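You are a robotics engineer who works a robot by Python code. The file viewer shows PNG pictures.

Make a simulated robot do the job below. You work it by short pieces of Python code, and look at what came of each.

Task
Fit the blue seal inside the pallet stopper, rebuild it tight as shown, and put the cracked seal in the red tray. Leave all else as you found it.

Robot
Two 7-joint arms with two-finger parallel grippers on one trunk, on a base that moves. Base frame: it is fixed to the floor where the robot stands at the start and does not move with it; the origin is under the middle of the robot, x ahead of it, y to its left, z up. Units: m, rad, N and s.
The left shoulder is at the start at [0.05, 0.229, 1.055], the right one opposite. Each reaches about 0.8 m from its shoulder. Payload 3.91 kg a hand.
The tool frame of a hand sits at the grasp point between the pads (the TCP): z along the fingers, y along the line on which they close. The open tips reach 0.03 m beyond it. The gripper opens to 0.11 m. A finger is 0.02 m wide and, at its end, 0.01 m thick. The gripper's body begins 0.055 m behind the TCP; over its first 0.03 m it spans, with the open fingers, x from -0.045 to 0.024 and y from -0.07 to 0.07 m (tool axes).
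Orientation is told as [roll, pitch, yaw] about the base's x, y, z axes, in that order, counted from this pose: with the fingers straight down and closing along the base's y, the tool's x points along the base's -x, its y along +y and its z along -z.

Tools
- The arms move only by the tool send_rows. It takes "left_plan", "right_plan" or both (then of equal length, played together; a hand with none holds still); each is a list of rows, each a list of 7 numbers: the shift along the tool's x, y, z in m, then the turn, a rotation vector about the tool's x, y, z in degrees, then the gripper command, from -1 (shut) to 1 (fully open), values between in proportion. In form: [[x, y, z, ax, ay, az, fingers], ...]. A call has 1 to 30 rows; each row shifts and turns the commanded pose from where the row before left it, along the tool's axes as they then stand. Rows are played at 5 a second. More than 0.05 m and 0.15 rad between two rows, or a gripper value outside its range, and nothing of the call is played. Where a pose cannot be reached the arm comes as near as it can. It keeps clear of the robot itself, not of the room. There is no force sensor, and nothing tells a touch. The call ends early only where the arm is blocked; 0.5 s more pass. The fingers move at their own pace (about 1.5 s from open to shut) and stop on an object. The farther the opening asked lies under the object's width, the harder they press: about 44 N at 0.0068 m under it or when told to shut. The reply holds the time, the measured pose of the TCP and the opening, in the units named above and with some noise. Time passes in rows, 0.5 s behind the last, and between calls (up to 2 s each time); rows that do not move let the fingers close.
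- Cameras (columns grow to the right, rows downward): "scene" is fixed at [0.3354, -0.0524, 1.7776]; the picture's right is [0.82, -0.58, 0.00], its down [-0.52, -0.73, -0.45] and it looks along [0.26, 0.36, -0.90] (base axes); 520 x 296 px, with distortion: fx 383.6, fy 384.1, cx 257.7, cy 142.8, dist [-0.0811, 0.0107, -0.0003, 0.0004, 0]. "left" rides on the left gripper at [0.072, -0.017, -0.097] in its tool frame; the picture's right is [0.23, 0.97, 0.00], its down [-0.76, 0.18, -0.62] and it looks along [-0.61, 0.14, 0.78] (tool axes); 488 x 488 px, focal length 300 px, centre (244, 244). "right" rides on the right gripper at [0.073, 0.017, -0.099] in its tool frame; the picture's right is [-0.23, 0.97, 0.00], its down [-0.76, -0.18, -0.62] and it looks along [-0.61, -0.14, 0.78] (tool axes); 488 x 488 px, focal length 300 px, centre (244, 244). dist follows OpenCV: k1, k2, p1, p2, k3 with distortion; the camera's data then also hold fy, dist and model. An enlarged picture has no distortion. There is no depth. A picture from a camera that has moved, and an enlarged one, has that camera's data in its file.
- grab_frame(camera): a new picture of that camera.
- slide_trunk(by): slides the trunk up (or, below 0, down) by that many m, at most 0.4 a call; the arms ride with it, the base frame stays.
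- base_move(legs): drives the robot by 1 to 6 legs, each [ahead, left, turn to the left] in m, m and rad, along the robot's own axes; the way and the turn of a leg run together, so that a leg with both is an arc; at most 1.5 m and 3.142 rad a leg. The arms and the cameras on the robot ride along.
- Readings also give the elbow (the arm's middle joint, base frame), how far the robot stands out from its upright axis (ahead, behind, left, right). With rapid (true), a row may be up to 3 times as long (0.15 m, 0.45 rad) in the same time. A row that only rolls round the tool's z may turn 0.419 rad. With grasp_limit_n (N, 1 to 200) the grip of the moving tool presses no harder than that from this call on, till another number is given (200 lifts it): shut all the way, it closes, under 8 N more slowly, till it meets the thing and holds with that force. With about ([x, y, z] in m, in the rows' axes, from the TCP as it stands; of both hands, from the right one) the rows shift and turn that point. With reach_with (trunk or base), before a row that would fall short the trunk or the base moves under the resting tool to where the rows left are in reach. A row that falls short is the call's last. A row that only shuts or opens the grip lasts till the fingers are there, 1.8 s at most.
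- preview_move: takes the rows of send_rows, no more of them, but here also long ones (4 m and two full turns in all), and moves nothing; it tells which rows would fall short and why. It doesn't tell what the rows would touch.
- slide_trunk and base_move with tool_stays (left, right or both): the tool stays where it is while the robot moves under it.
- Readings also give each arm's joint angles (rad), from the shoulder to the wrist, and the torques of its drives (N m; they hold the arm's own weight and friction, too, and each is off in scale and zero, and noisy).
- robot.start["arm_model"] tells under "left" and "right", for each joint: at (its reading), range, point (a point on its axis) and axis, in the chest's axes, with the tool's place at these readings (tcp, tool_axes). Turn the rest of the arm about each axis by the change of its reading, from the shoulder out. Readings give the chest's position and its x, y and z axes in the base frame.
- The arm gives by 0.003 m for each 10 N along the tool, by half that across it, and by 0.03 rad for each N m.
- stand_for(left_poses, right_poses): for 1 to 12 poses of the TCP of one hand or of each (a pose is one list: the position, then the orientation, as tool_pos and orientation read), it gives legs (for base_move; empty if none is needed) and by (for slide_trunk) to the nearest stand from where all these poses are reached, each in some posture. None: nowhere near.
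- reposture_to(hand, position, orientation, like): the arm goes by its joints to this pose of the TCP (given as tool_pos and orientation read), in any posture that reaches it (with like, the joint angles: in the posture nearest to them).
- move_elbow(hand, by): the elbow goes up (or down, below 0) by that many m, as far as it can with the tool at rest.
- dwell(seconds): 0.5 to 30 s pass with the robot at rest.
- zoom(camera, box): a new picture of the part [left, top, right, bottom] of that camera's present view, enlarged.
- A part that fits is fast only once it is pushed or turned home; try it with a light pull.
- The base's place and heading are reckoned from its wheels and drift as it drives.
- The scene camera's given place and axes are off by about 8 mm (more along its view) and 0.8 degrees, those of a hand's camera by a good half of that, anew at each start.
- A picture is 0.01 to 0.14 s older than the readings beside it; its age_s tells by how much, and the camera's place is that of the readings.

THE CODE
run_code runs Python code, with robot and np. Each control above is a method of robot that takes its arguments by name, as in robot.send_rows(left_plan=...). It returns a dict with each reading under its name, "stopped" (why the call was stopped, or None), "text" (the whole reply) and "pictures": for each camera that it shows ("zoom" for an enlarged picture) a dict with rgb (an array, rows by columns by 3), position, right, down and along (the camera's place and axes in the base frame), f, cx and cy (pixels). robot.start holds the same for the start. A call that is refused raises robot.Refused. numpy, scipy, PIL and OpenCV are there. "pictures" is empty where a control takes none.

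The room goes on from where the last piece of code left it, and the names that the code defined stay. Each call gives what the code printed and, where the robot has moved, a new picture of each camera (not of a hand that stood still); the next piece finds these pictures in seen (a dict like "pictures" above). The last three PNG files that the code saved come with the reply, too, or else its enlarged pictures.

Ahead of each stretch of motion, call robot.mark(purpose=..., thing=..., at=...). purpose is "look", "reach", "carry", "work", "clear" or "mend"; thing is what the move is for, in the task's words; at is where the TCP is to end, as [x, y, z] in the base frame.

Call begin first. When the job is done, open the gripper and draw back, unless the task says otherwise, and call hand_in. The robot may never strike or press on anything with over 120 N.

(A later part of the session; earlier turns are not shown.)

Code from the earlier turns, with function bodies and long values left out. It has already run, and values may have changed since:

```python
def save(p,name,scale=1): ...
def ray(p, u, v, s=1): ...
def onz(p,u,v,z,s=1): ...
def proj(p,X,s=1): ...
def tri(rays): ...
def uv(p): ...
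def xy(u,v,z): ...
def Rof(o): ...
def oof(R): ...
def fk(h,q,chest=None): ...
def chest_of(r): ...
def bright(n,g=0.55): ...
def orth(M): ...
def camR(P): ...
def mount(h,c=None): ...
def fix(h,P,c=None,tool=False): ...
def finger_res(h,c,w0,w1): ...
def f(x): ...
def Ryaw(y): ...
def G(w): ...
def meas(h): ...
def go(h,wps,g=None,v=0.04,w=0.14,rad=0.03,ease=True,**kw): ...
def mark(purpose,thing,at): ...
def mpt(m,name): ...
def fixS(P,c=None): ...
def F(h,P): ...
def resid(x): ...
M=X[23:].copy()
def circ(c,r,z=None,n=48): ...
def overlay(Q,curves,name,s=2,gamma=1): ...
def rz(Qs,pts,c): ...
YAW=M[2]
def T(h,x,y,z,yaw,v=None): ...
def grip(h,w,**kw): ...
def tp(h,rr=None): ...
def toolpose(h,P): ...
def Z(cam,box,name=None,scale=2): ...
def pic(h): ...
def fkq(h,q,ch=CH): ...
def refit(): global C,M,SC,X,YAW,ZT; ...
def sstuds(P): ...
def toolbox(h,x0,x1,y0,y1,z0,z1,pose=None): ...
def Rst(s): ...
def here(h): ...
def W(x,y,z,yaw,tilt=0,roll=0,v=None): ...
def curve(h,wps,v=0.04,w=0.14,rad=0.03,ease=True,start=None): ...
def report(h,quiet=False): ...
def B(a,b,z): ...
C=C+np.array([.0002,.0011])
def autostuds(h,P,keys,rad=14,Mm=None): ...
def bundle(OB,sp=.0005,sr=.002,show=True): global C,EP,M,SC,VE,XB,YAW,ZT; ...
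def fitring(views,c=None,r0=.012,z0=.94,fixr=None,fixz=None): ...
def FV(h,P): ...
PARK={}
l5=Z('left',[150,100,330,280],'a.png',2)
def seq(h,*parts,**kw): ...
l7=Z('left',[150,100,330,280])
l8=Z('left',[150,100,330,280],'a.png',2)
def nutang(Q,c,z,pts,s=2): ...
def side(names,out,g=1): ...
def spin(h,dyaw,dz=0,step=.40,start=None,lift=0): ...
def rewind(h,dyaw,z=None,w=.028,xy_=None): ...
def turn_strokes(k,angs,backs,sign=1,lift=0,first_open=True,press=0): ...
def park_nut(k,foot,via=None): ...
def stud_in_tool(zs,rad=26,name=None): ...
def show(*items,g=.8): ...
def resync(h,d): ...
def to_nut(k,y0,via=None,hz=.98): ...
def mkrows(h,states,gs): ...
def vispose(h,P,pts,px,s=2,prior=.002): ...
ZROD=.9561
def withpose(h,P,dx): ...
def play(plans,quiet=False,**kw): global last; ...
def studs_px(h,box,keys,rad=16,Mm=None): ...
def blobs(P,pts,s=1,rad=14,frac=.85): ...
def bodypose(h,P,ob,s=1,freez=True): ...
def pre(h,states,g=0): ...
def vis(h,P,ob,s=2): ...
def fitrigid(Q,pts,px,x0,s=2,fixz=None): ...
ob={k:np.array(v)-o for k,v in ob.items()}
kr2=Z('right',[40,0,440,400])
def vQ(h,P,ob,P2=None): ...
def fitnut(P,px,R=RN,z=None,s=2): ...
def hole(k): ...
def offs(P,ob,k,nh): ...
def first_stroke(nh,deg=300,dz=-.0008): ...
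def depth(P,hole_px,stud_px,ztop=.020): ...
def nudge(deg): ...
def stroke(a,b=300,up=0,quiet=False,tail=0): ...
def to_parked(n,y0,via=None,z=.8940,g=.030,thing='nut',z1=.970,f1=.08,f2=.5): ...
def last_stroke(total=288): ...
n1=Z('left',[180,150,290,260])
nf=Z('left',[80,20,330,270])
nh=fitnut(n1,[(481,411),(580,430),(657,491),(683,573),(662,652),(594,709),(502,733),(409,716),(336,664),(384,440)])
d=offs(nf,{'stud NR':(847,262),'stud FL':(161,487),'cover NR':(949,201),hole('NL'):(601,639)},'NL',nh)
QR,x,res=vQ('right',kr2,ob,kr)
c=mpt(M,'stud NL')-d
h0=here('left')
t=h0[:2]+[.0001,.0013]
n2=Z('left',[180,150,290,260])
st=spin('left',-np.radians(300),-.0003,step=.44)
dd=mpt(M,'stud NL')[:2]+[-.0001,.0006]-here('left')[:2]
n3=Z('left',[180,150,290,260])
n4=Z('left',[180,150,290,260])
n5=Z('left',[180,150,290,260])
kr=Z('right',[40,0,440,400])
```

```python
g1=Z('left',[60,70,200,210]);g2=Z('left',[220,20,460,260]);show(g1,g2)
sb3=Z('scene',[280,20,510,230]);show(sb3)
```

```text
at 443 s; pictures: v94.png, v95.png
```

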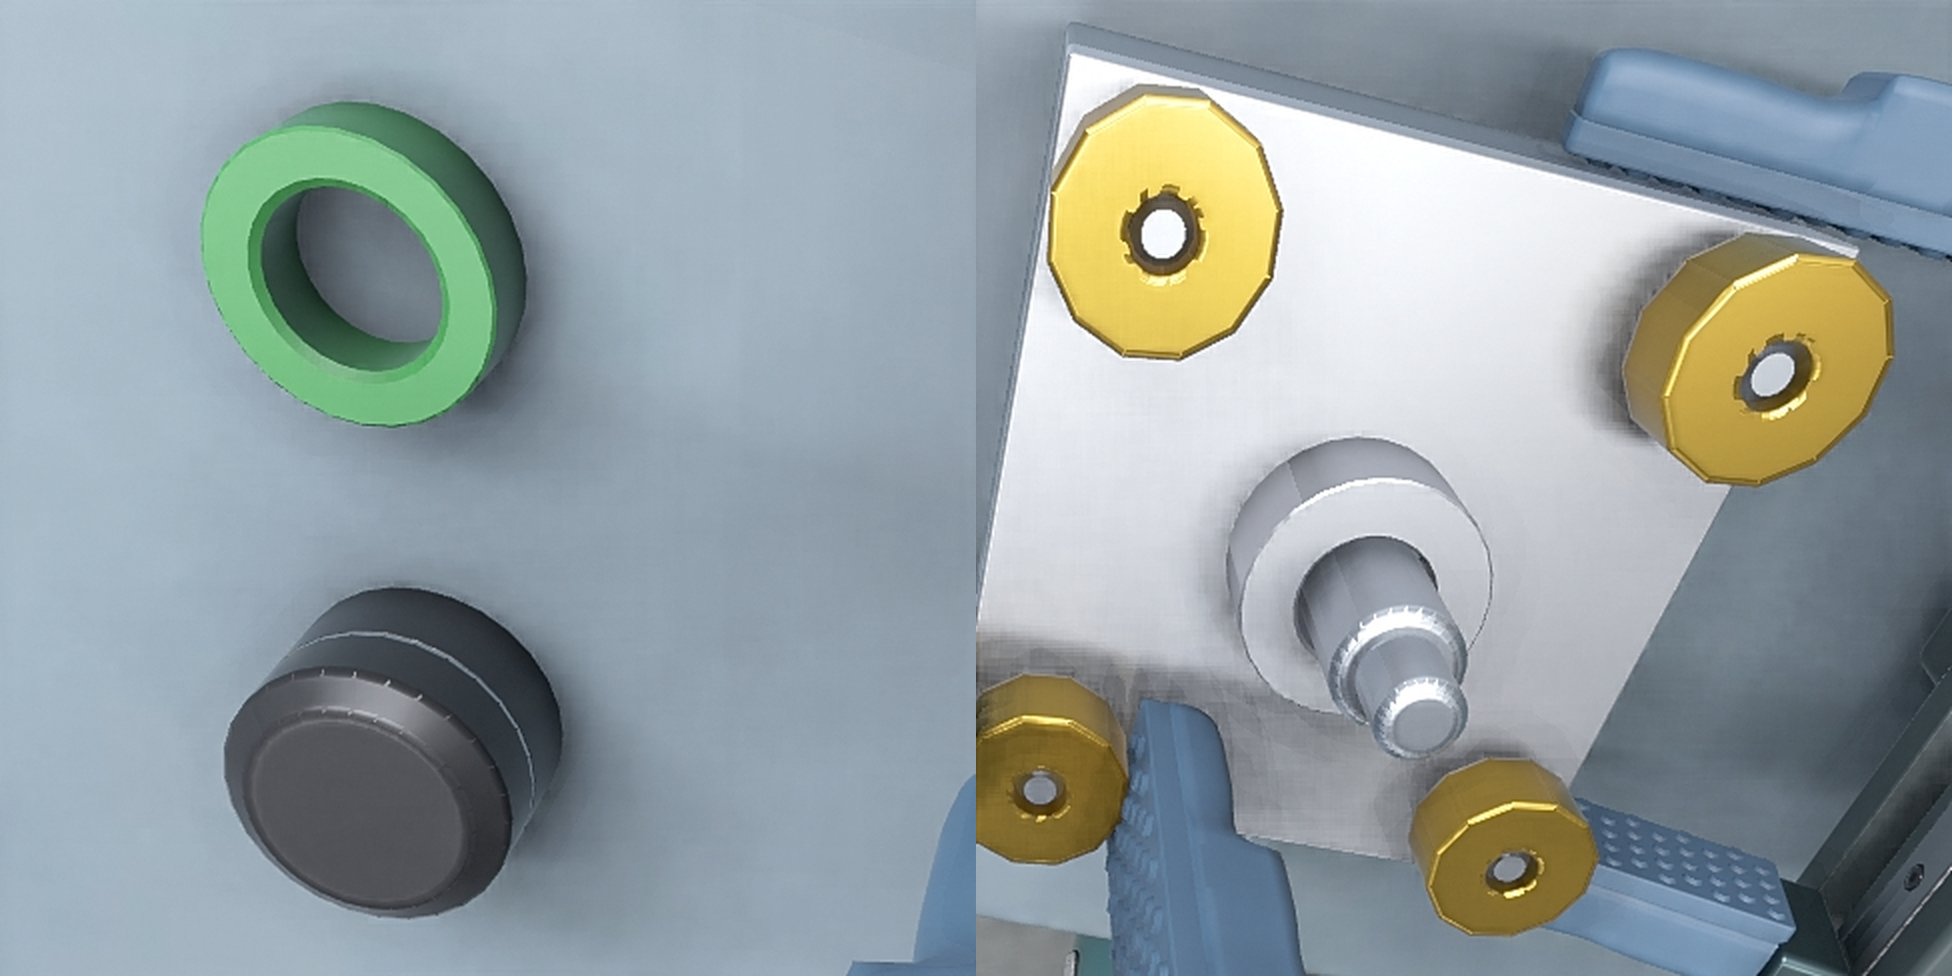

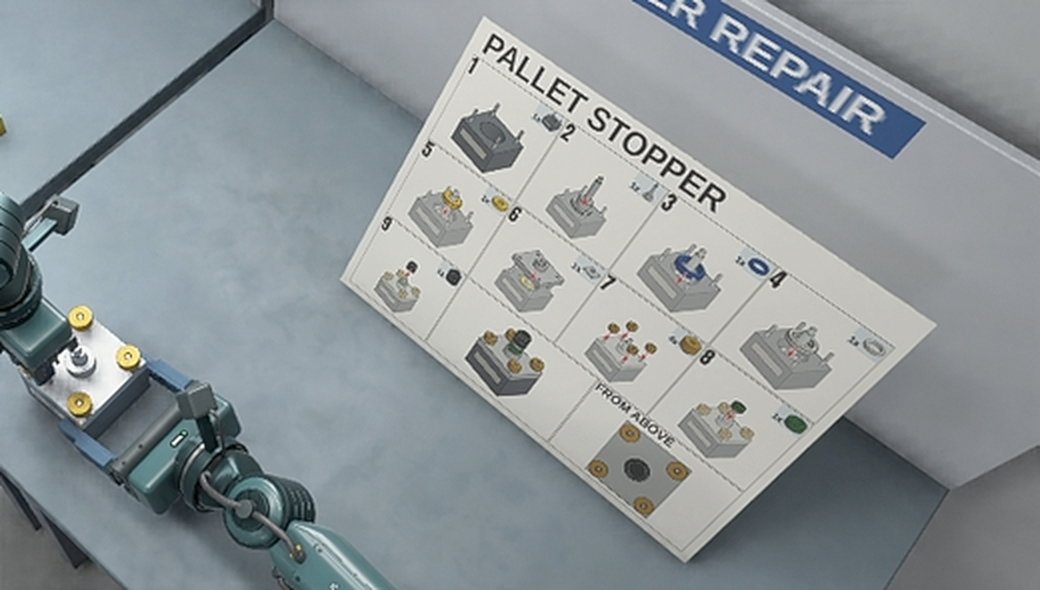

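```python
obs={'stud FL':(187,235),'stud FR':(798,374),'stud NR':(534,869),'stud NL':(64,789),'cover FL':(95,53)}
Qg,x,res=vQ('left',g2,obs,g1);print(x,res.round(1))
Qg2,x,res=vQ('left',g2,obs)
pts=[(202,235),(230,157),(300,125),(385,146),(462,215),(496,305),(470,390),(390,426),(300,398),(228,325)]
print('green',fitring([(Qg,2,pts)],fixz=.8705), fitring([(Qg,2,pts)],fixz=.8695))
pts=[(245,785),(275,728),(335,711),(405,730),(462,785),(473,845),(440,895),(380,910),(310,888),(260,840)]
print('cap',fitring([(Qg,2,pts)],fixz=.8825))
print('rod top',onz(Qg2,447,724,ZROD,2))
print(PARK['green'],PARK['cap'])
```

```text
[-0.0008 -0.0009 -0.0001  0.0001  0.0012  0.0101] [-0.1 -1.2 -0.2 -0.4  0.2 -0.4 -0.   1.1  0.1  1.1]
green (array([0.403 , 0.4773]), np.float64(0.0117), 0.8705, array([-0. ,  0. ,  0.1, -0. , -0.1,  0. , -0. ,  0.1, -0. , -0. ])) (array([0.4025, 0.4776]), np.float64(0.0118), 0.8695, array([-0. ,  0. ,  0.1, -0. , -0.1,  0. , -0. ,  0.1, -0. , -0. ]))
cap (array([0.3615, 0.465 ]), np.float64(0.0101), 0.8825, array([-0.1, -0.2, -0.1,  0.2,  0.2, -0.1, -0.2,  0. ,  0.2,  0.2]))
rod top [0.4424 0.3753 0.9561]
{'cmd': array([0.4031, 0.4784, 0.8947, 0.2521, 0.    , 0.    ]), 'act': array([0.403 , 0.479 , 0.8937])} {'cmd': array([0.3615, 0.4677, 0.8921, 0.2521, 0.    , 0.    ]), 'act': array([0.362 , 0.4672, 0.8917])}
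at 443 s; pictures: none, as the robot has not moved
```

```python
h0=here('left');n=np.array([.4030,.4785]);dy=YAW-h0[3]
wp=[W(*h0[:2],.966,h0[3]+dy*.05,v=.014),W(*B(-.022,.075,.972),h0[3]+dy*.5,v=.03),W(*n,.950,h0[3]+dy*.9,v=.03),W(*n,.915,YAW,v=.03),W(*n,.8942,YAW,v=.012)]
st=curve('left',wp,rad=.010,w=.41);print(np.array(st)[:,:4].round(3).tolist());print(robot.preview_move(left_plan=mkrows('left',st,0))['text'])
mark('clear','nut',[*h0[:2],.97]);grip('left',.030,quiet=True)
mark('reach','green ring',[*n,.894]);play({'left':(st,[G(.030)]*3+[G(.035)]*(len(st)-3))},rapid=True)
print(l8['f'],l8['cx'],l8['cy'])
sc=l8['f']/300;bx=[244-l8['cx']/sc,244-l8['cy']/sc];BOX8=[bx[0],bx[1],bx[0]+488/sc,bx[1]+488/sc];print(BOX8)
n1=Z('left',BOX8);show(n1,l8)
```

```text
[[0.405, 0.398, 0.955, -2.883], [0.404, 0.404, 0.967, -2.584], [0.404, 0.416, 0.968, -2.202], [0.403, 0.428, 0.97, -1.82], [0.402, 0.439, 0.971, -1.437], [0.402, 0.451, 0.967, -1.055], [0.403, 0.461, 0.96, -0.673], [0.403, 0.472, 0.954, -0.291], [0.403, 0.478, 0.935, 0.064], [0.403, 0.478, 0.912, 0.239], [0.403, 0.478, 0.9, 0.25], [0.403, 0.478, 0.894, 0.25]]
every row is in reach
left t=446.9 p=[0.4034 0.4782 0.8948] yaw=0.250 err_mm=[ 0.4 -0.3  0.6] mrad=[0.9 3.8 1.5] open=0.0347 q7=0.688 tq=[9.47, 9.42, 3.67, -0.53, -0.13, 0.03, 0.0]
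812.5 254.8 390.4
[149.92000000000002, 99.8523076923077, 330.1046153846154, 280.0369230769231]
at 447 s; pictures: scene, left, v96.png
```

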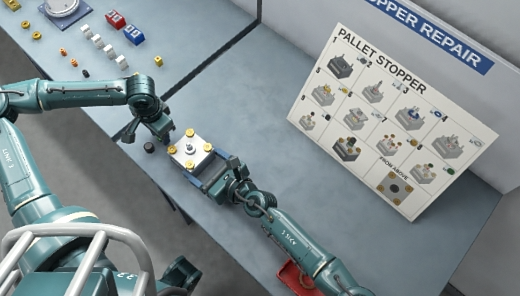

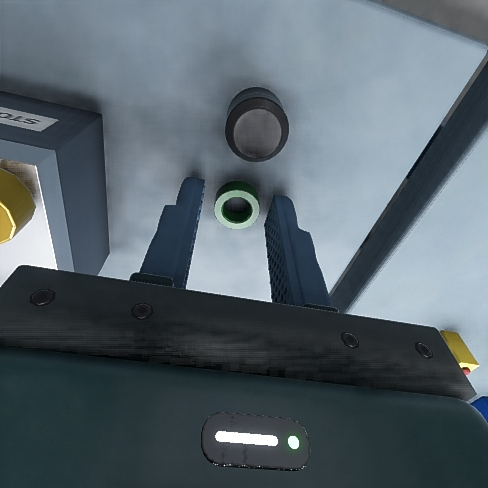

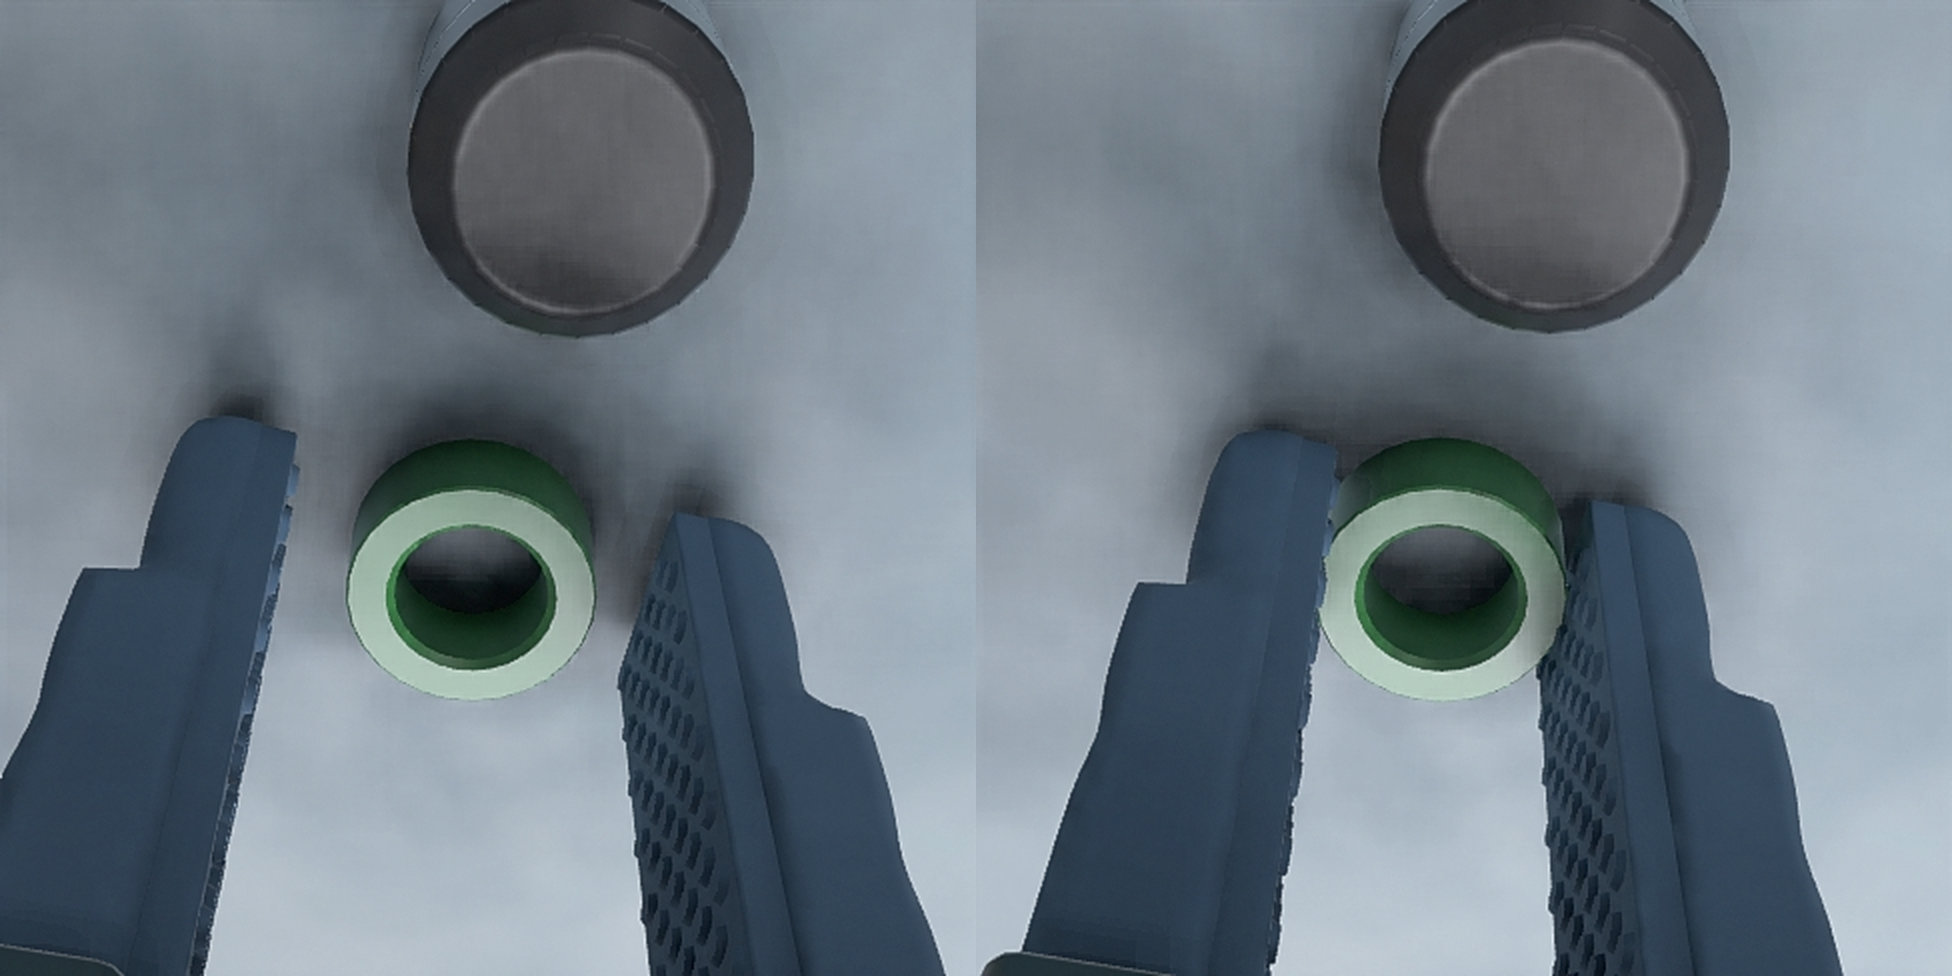

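```python
grip('left',0)
s1=here('left');t=C[:2]+np.array([0.0001,.0006])
wp=[W(*s1[:2],.94,YAW,v=.028),W(*B(-.006,.06,1.0),YAW,v=.035),W(*t,1.001,YAW,v=.025),W(*t,.983,YAW,v=.009)]
st=curve('left',wp,rad=.012);print(np.array(st)[:,:4].round(4).tolist());print(robot.preview_move(left_plan=mkrows('left',st,-1))['text'])
mark('carry','green ring',[*t,.9633]);play({'left':(st,-1)})
n1=Z('left',BOX8);kr=Z('right',[120,0,300,180]);show(n1,l7);show(kr)
```

```text
left t=447.8 p=[0.4037 0.4781 0.8948] yaw=0.250 err_mm=[ 0.7 -0.4  0.6] mrad=[ 0.   2.  -0.5] open=0.0227 q7=0.686 tq=[8.88, 10.72, 3.81, -0.57, -0.03, -0.05, 0.04]
[[0.403, 0.4785, 0.9079, 0.2503], [0.4033, 0.4777, 0.9356, 0.2503], [0.41, 0.4607, 0.9629, 0.2503], [0.4181, 0.4403, 0.9891, 0.2503], [0.4268, 0.4174, 1.0003, 0.2503], [0.4353, 0.3945, 1.0007, 0.2503], [0.4419, 0.3766, 0.9966, 0.2503], [0.4422, 0.3758, 0.9874, 0.2503], [0.4422, 0.3758, 0.983, 0.2503]]
every row is in reach
left t=450.0 p=[0.4427 0.3755 0.9849] yaw=0.250 err_mm=[ 0.6 -0.3  1.9] mrad=[0.2 3.  2.4] open=0.0227 q7=0.878 tq=[11.37, 5.32, 3.65, -1.8, -0.06, -0.02, 0.11]
at 450 s; pictures: scene, left, v97.png, v98.png
```

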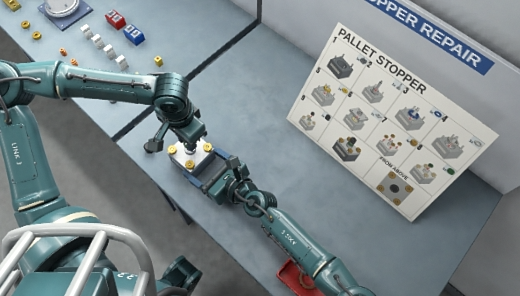

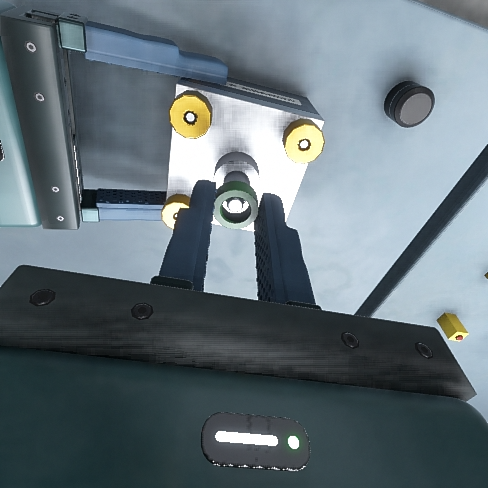

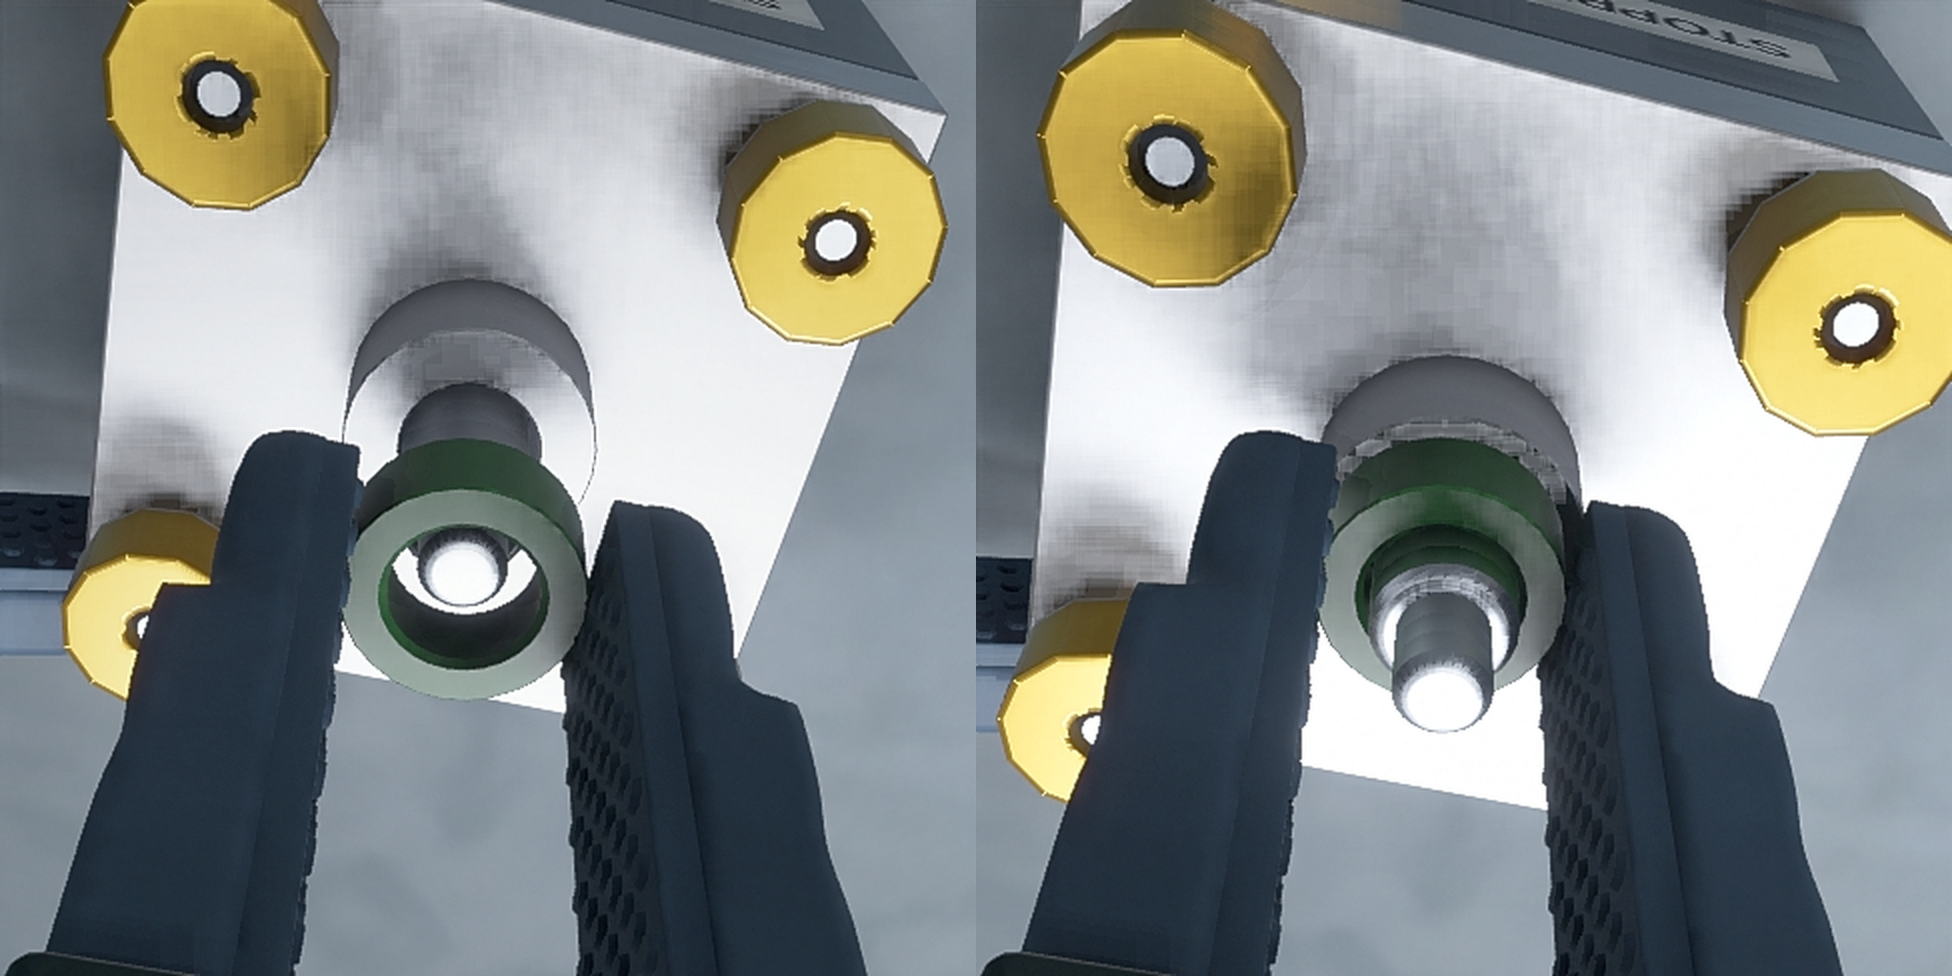

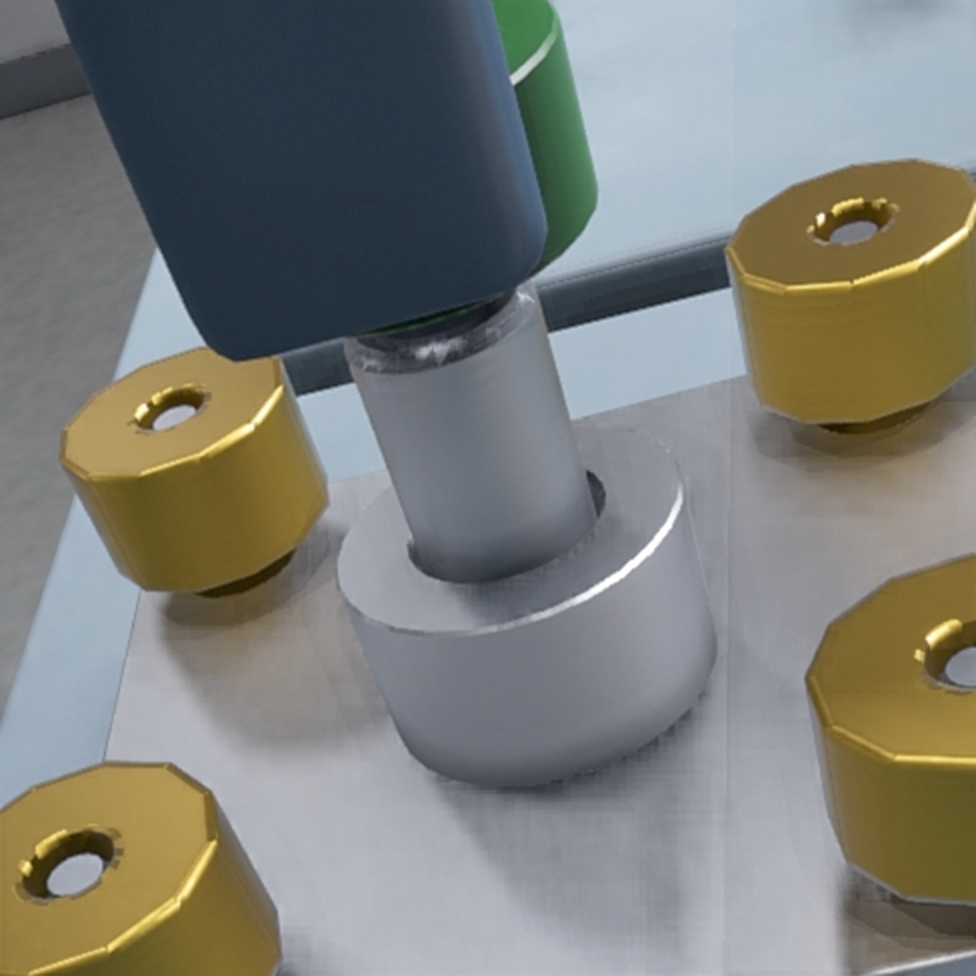

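```python
h0=here('left');t=h0[:2]+[0,-.0001]
go('left',[W(*t,.972,YAW,v=.005),W(*t,.9625,YAW,v=.005)],rad=.0005)
n1=Z('left',BOX8);kr=Z('right',[120,0,300,180]);show(n1,l7);show(kr)
```

```text
left t=451.4 p=[0.4423 0.3751 0.9648] yaw=0.250 err_mm=[ 0.2 -0.6  2.3] mrad=[-0.2  2.5  1.6] open=0.0227 q7=0.894 tq=[9.39, 6.15, 2.82, -1.24, -0.15, 0.21, 0.03]
at 451 s; pictures: scene, left, v99.png, v100.png
```

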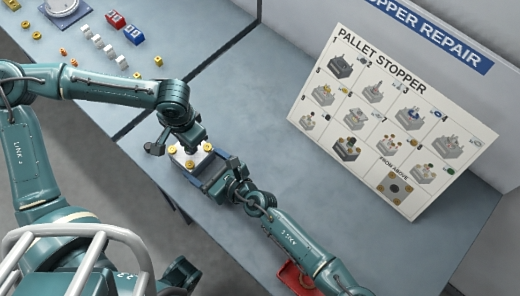

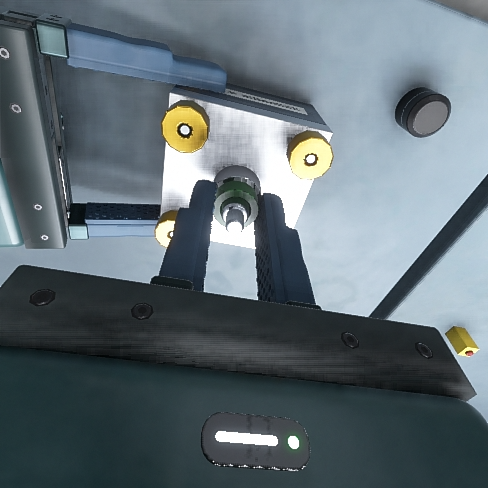

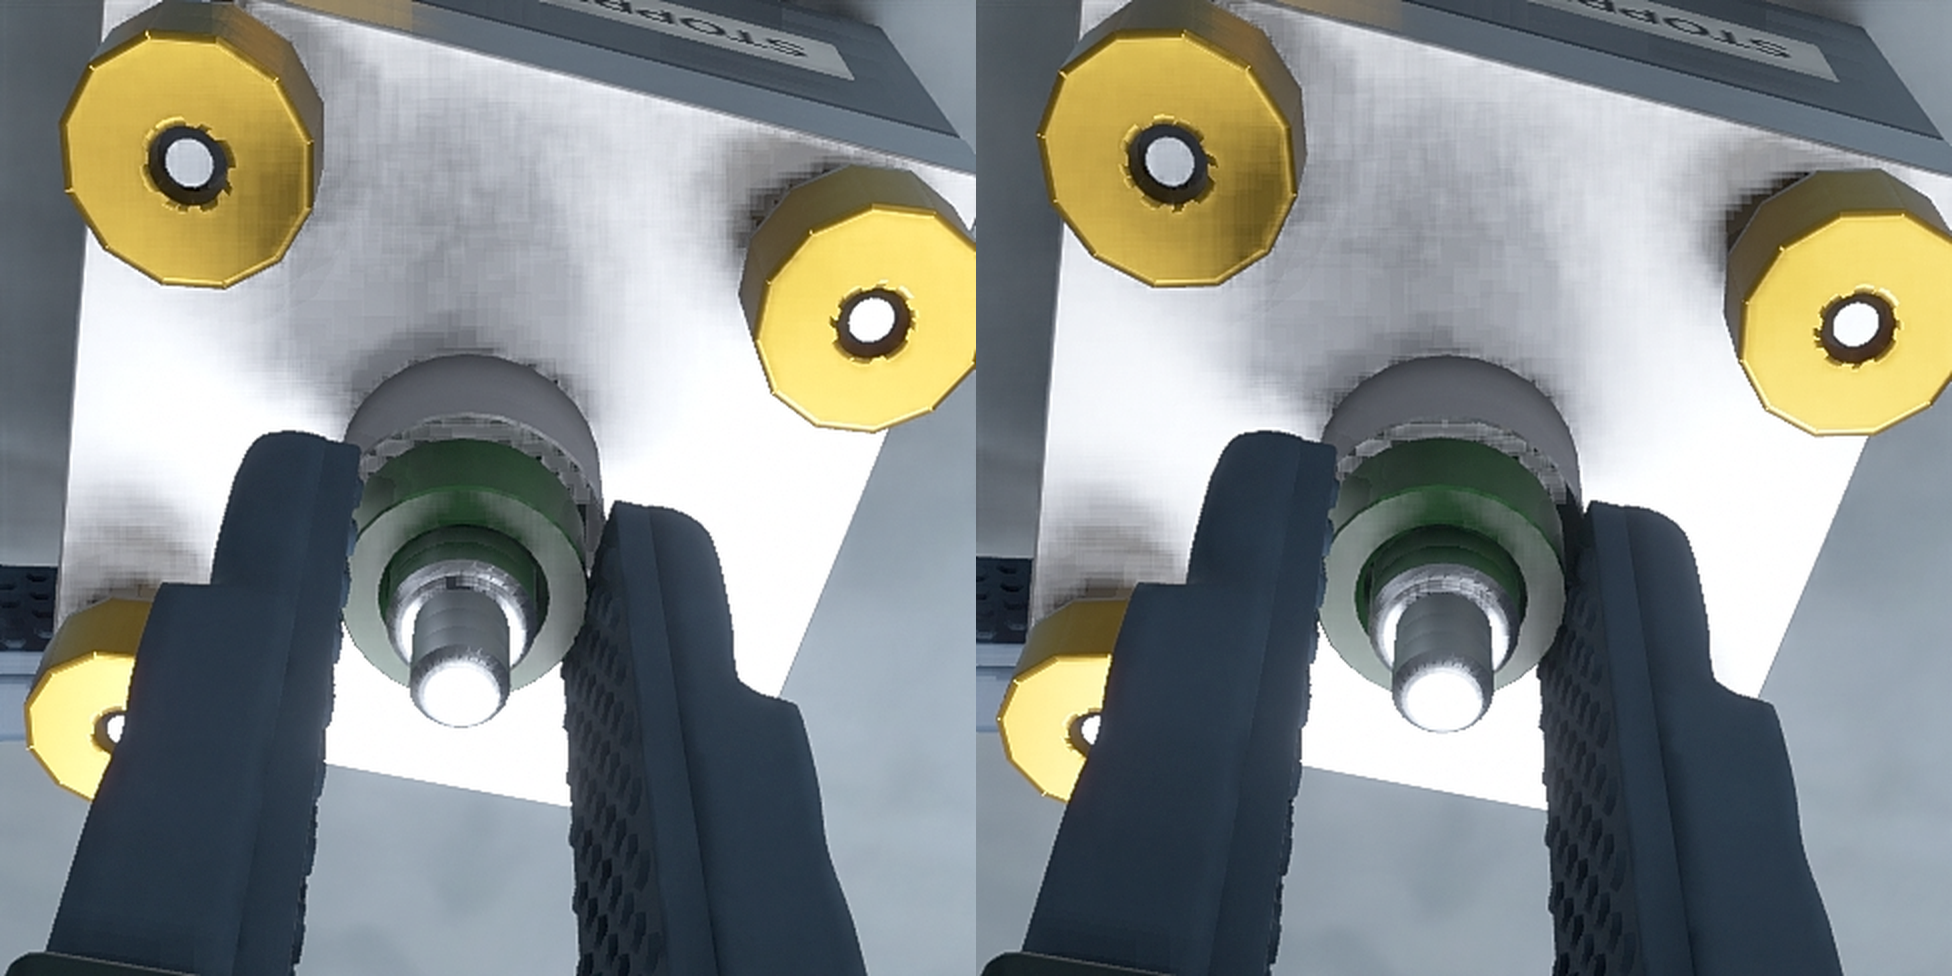

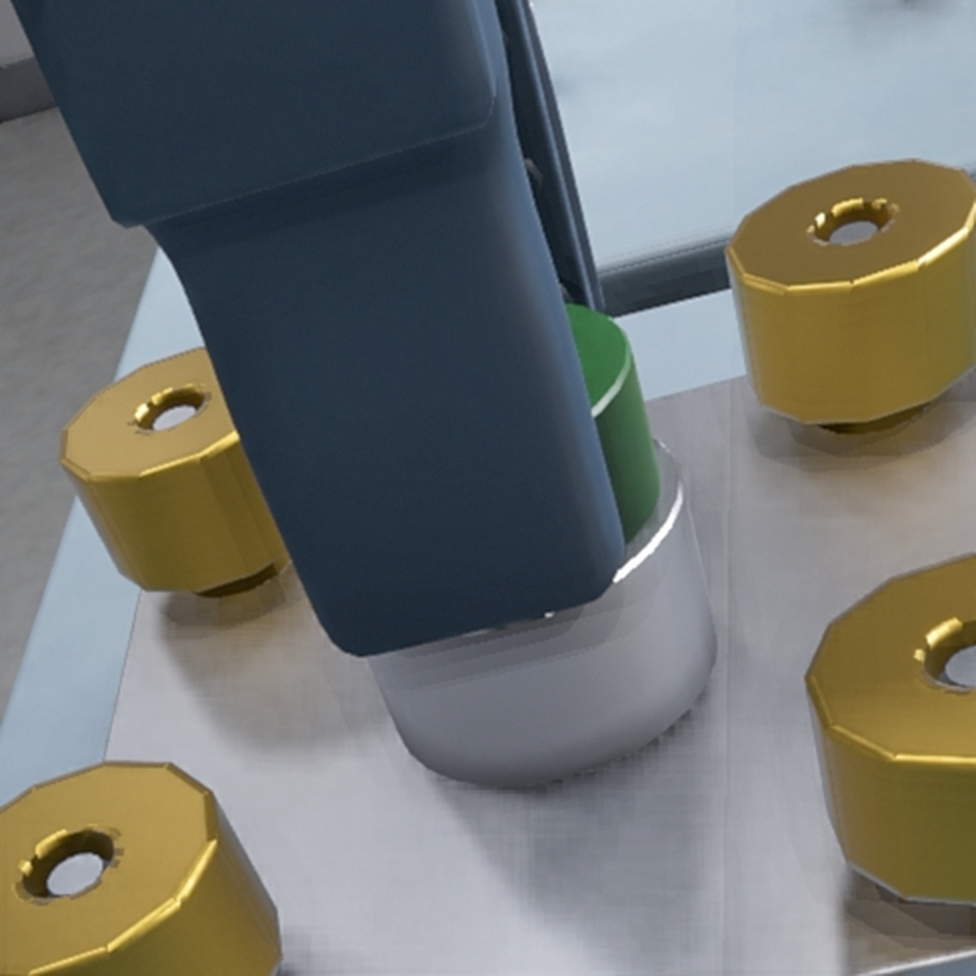

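```python
h0=here('left');n=np.array([.3616,.4672])
wp=[W(*h0[:2],.996,YAW,v=.02),W(*B(-.025,.05,.992),YAW,v=.035),W(*n,.955,YAW,v=.035),W(*n,.918,YAW,v=.03),W(*n,.8932,YAW,v=.012)]
st=curve('left',wp,rad=.008);print(np.array(st)[:,:3].round(3).tolist());print(robot.preview_move(left_plan=mkrows('left',st,0))['text'])
mark('clear','green ring',[*h0[:2],.996]);grip('left',.038,quiet=True)
mark('reach','black cap',[*n,.893]);play({'left':(st,G(.038))})
n1=Z('left',BOX8);kr=Z('right',[120,0,300,180]);show(n1,l5);show(kr)
```

```text
[[0.442, 0.376, 0.972], [0.442, 0.376, 0.991], [0.423, 0.398, 0.994], [0.402, 0.422, 0.989], [0.383, 0.443, 0.973], [0.364, 0.465, 0.956], [0.362, 0.467, 0.928], [0.362, 0.467, 0.91], [0.362, 0.467, 0.899], [0.362, 0.467, 0.893]]
every row is in reach
!! chest/FK [0.1055, 0.0516, 1.0523] [0.3629, 0.4656, 0.8941]
left t=454.5 p=[0.3629 0.4667 0.8938] yaw=0.250 err_mm=[ 1.3 -0.5  0.6] mrad=[-2.   3.9  2.1] open=0.0378 q7=0.749 tq=[7.79, 10.91, 4.08, -0.32, -0.11, -0.07, 0.0]
at 455 s; pictures: scene, left, v101.png, v102.png
```

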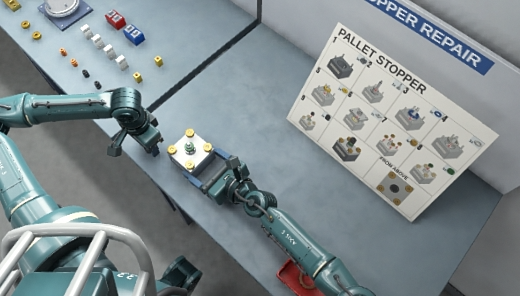

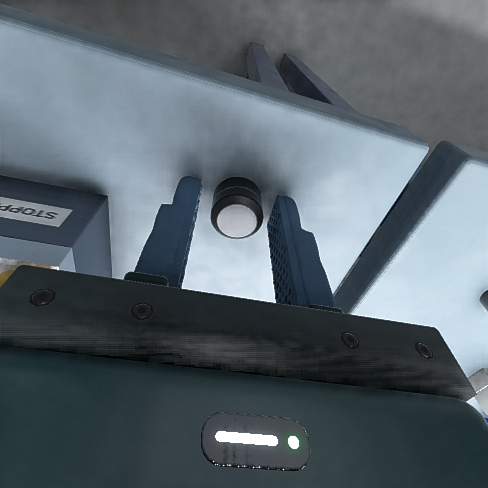

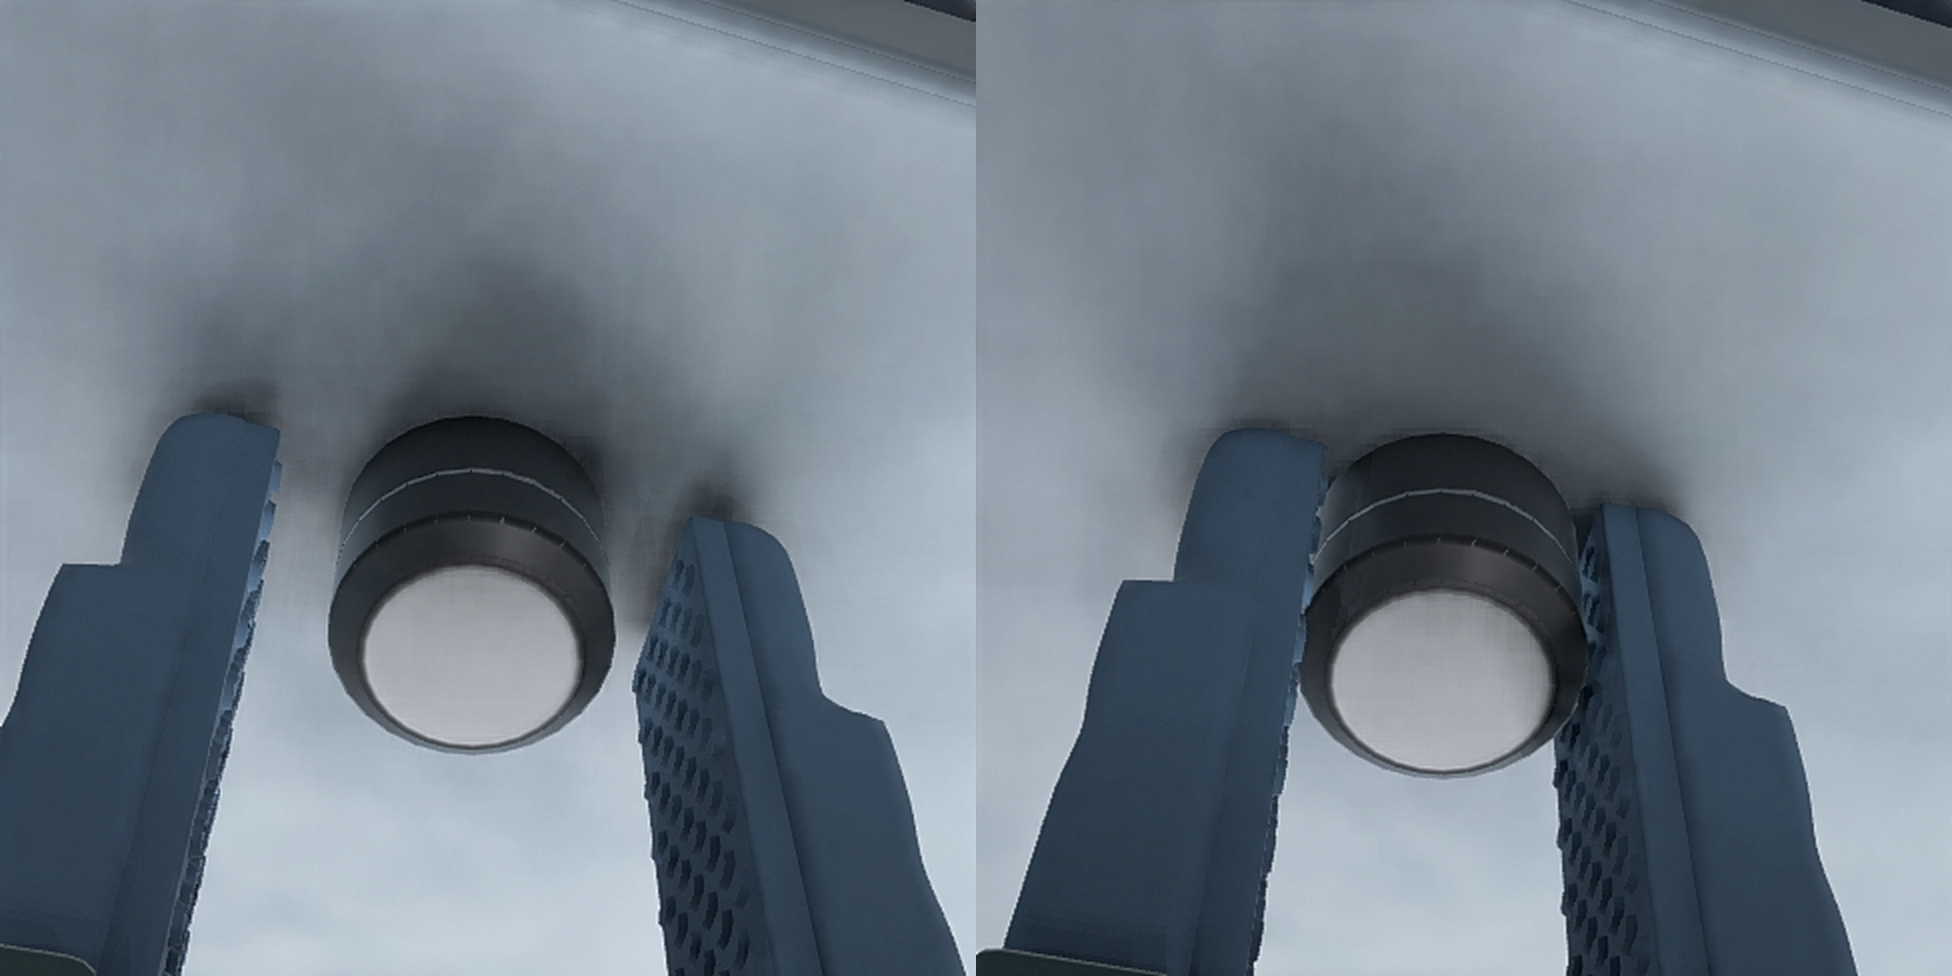

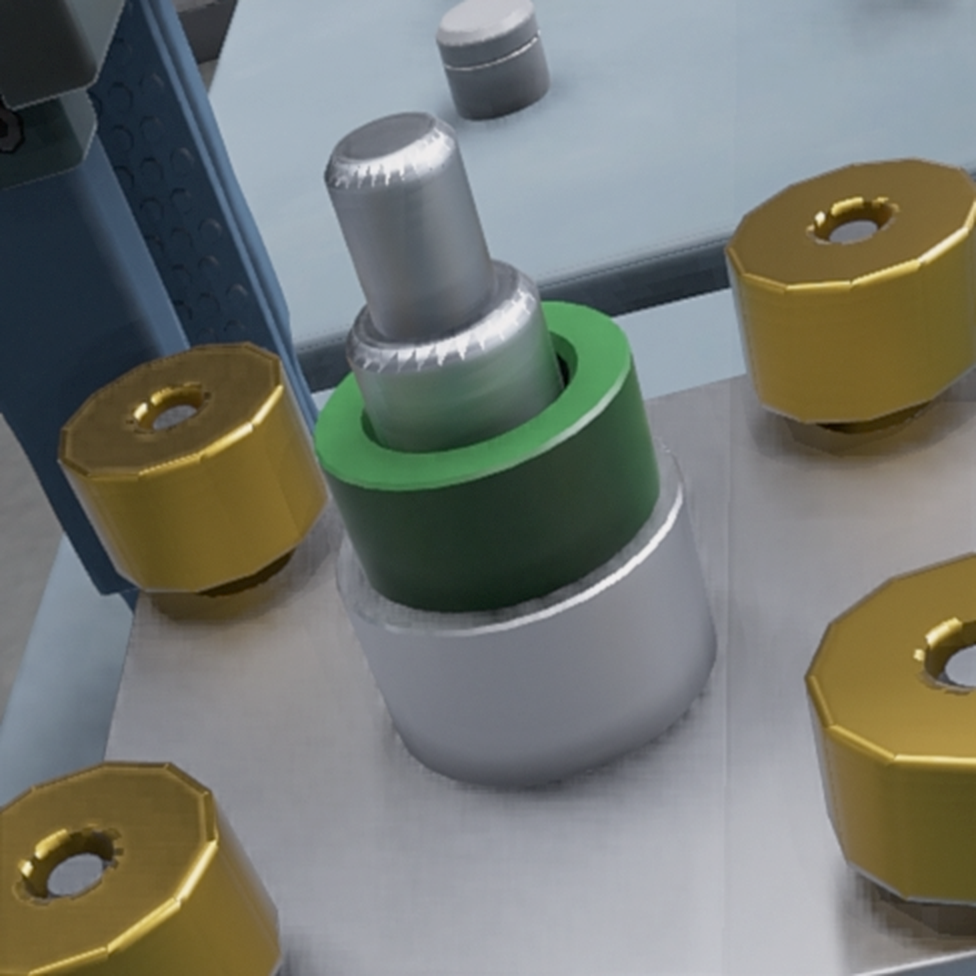

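```python
h0=here('left');d=Rst(h0)@np.array([.0012,.0003,0]);s1=h0+np.r_[d[:2],-.0005,0,0,0]
seq('left',([s1],G(.038)),([s1],-1))
c1=Z('left',BOX8)
t=C[:2]+np.array([0.0001,.0006])
wp=[W(*s1[:2],.94,YAW,v=.028),W(*B(-.028,.056,.999),YAW,v=.035),W(*t,1.001,YAW,v=.025),W(*t,.993,YAW,v=.007)]
st=curve('left',wp,rad=.010);print(np.array(st)[:,:3].round(4).tolist());print(robot.preview_move(left_plan=mkrows('left',st,-1))['text'])
mark('carry','black cap',[*t,.976]);play({'left':(st,-1)})
c2=Z('left',[150,80,330,260]);kr=Z('right',[120,0,300,180]);show(c1,c2);show(kr,l5)
print([ (k,globals()[k].get('tp',[None])[0]) for k in ('l0','l1','l2','l3','l4','l5')])
```

```text
!! chest/FK [0.1055, 0.0515, 1.0523] [0.3616, 0.4669, 0.8922]
left t=455.2 p=[0.3623 0.4667 0.8942] yaw=0.250 err_mm=[ 1.9 -0.5  1.5] mrad=[-0.1  1.3  0.1] open=0.025 q7=0.749 tq=[6.72, 12.2, 3.79, -0.37, 0.15, -0.04, -0.03]
[[0.3604, 0.4672, 0.9057], [0.3604, 0.4671, 0.9318], [0.3718, 0.4546, 0.9566], [0.3875, 0.4374, 0.9794], [0.4035, 0.4197, 0.9984], [0.419, 0.4022, 0.9999], [0.4343, 0.3847, 1.0006], [0.4422, 0.3758, 0.9963], [0.4422, 0.3758, 0.993]]
every row is in reach
left t=457.3 p=[0.4428 0.3754 0.9929] yaw=0.250 err_mm=[ 0.6 -0.4 -0.1] mrad=[0.  4.1 0.7] open=0.025 q7=0.874 tq=[10.93, 5.68, 3.33, -1.86, -0.1, 0.05, 0.04]
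[('l0', array([0.4416, 0.3742, 0.9754])), ('l1', array([0.4417, 0.3745, 0.9771])), ('l2', array([0.4418, 0.3745, 0.9799])), ('l3', array([0.4424, 0.3743, 0.9801])), ('l4', array([0.4423, 0.3742, 0.991 ])), ('l5', array([0.362 , 0.4672, 0.8917]))]
at 457 s; pictures: scene, left, v103.png, v104.png
```

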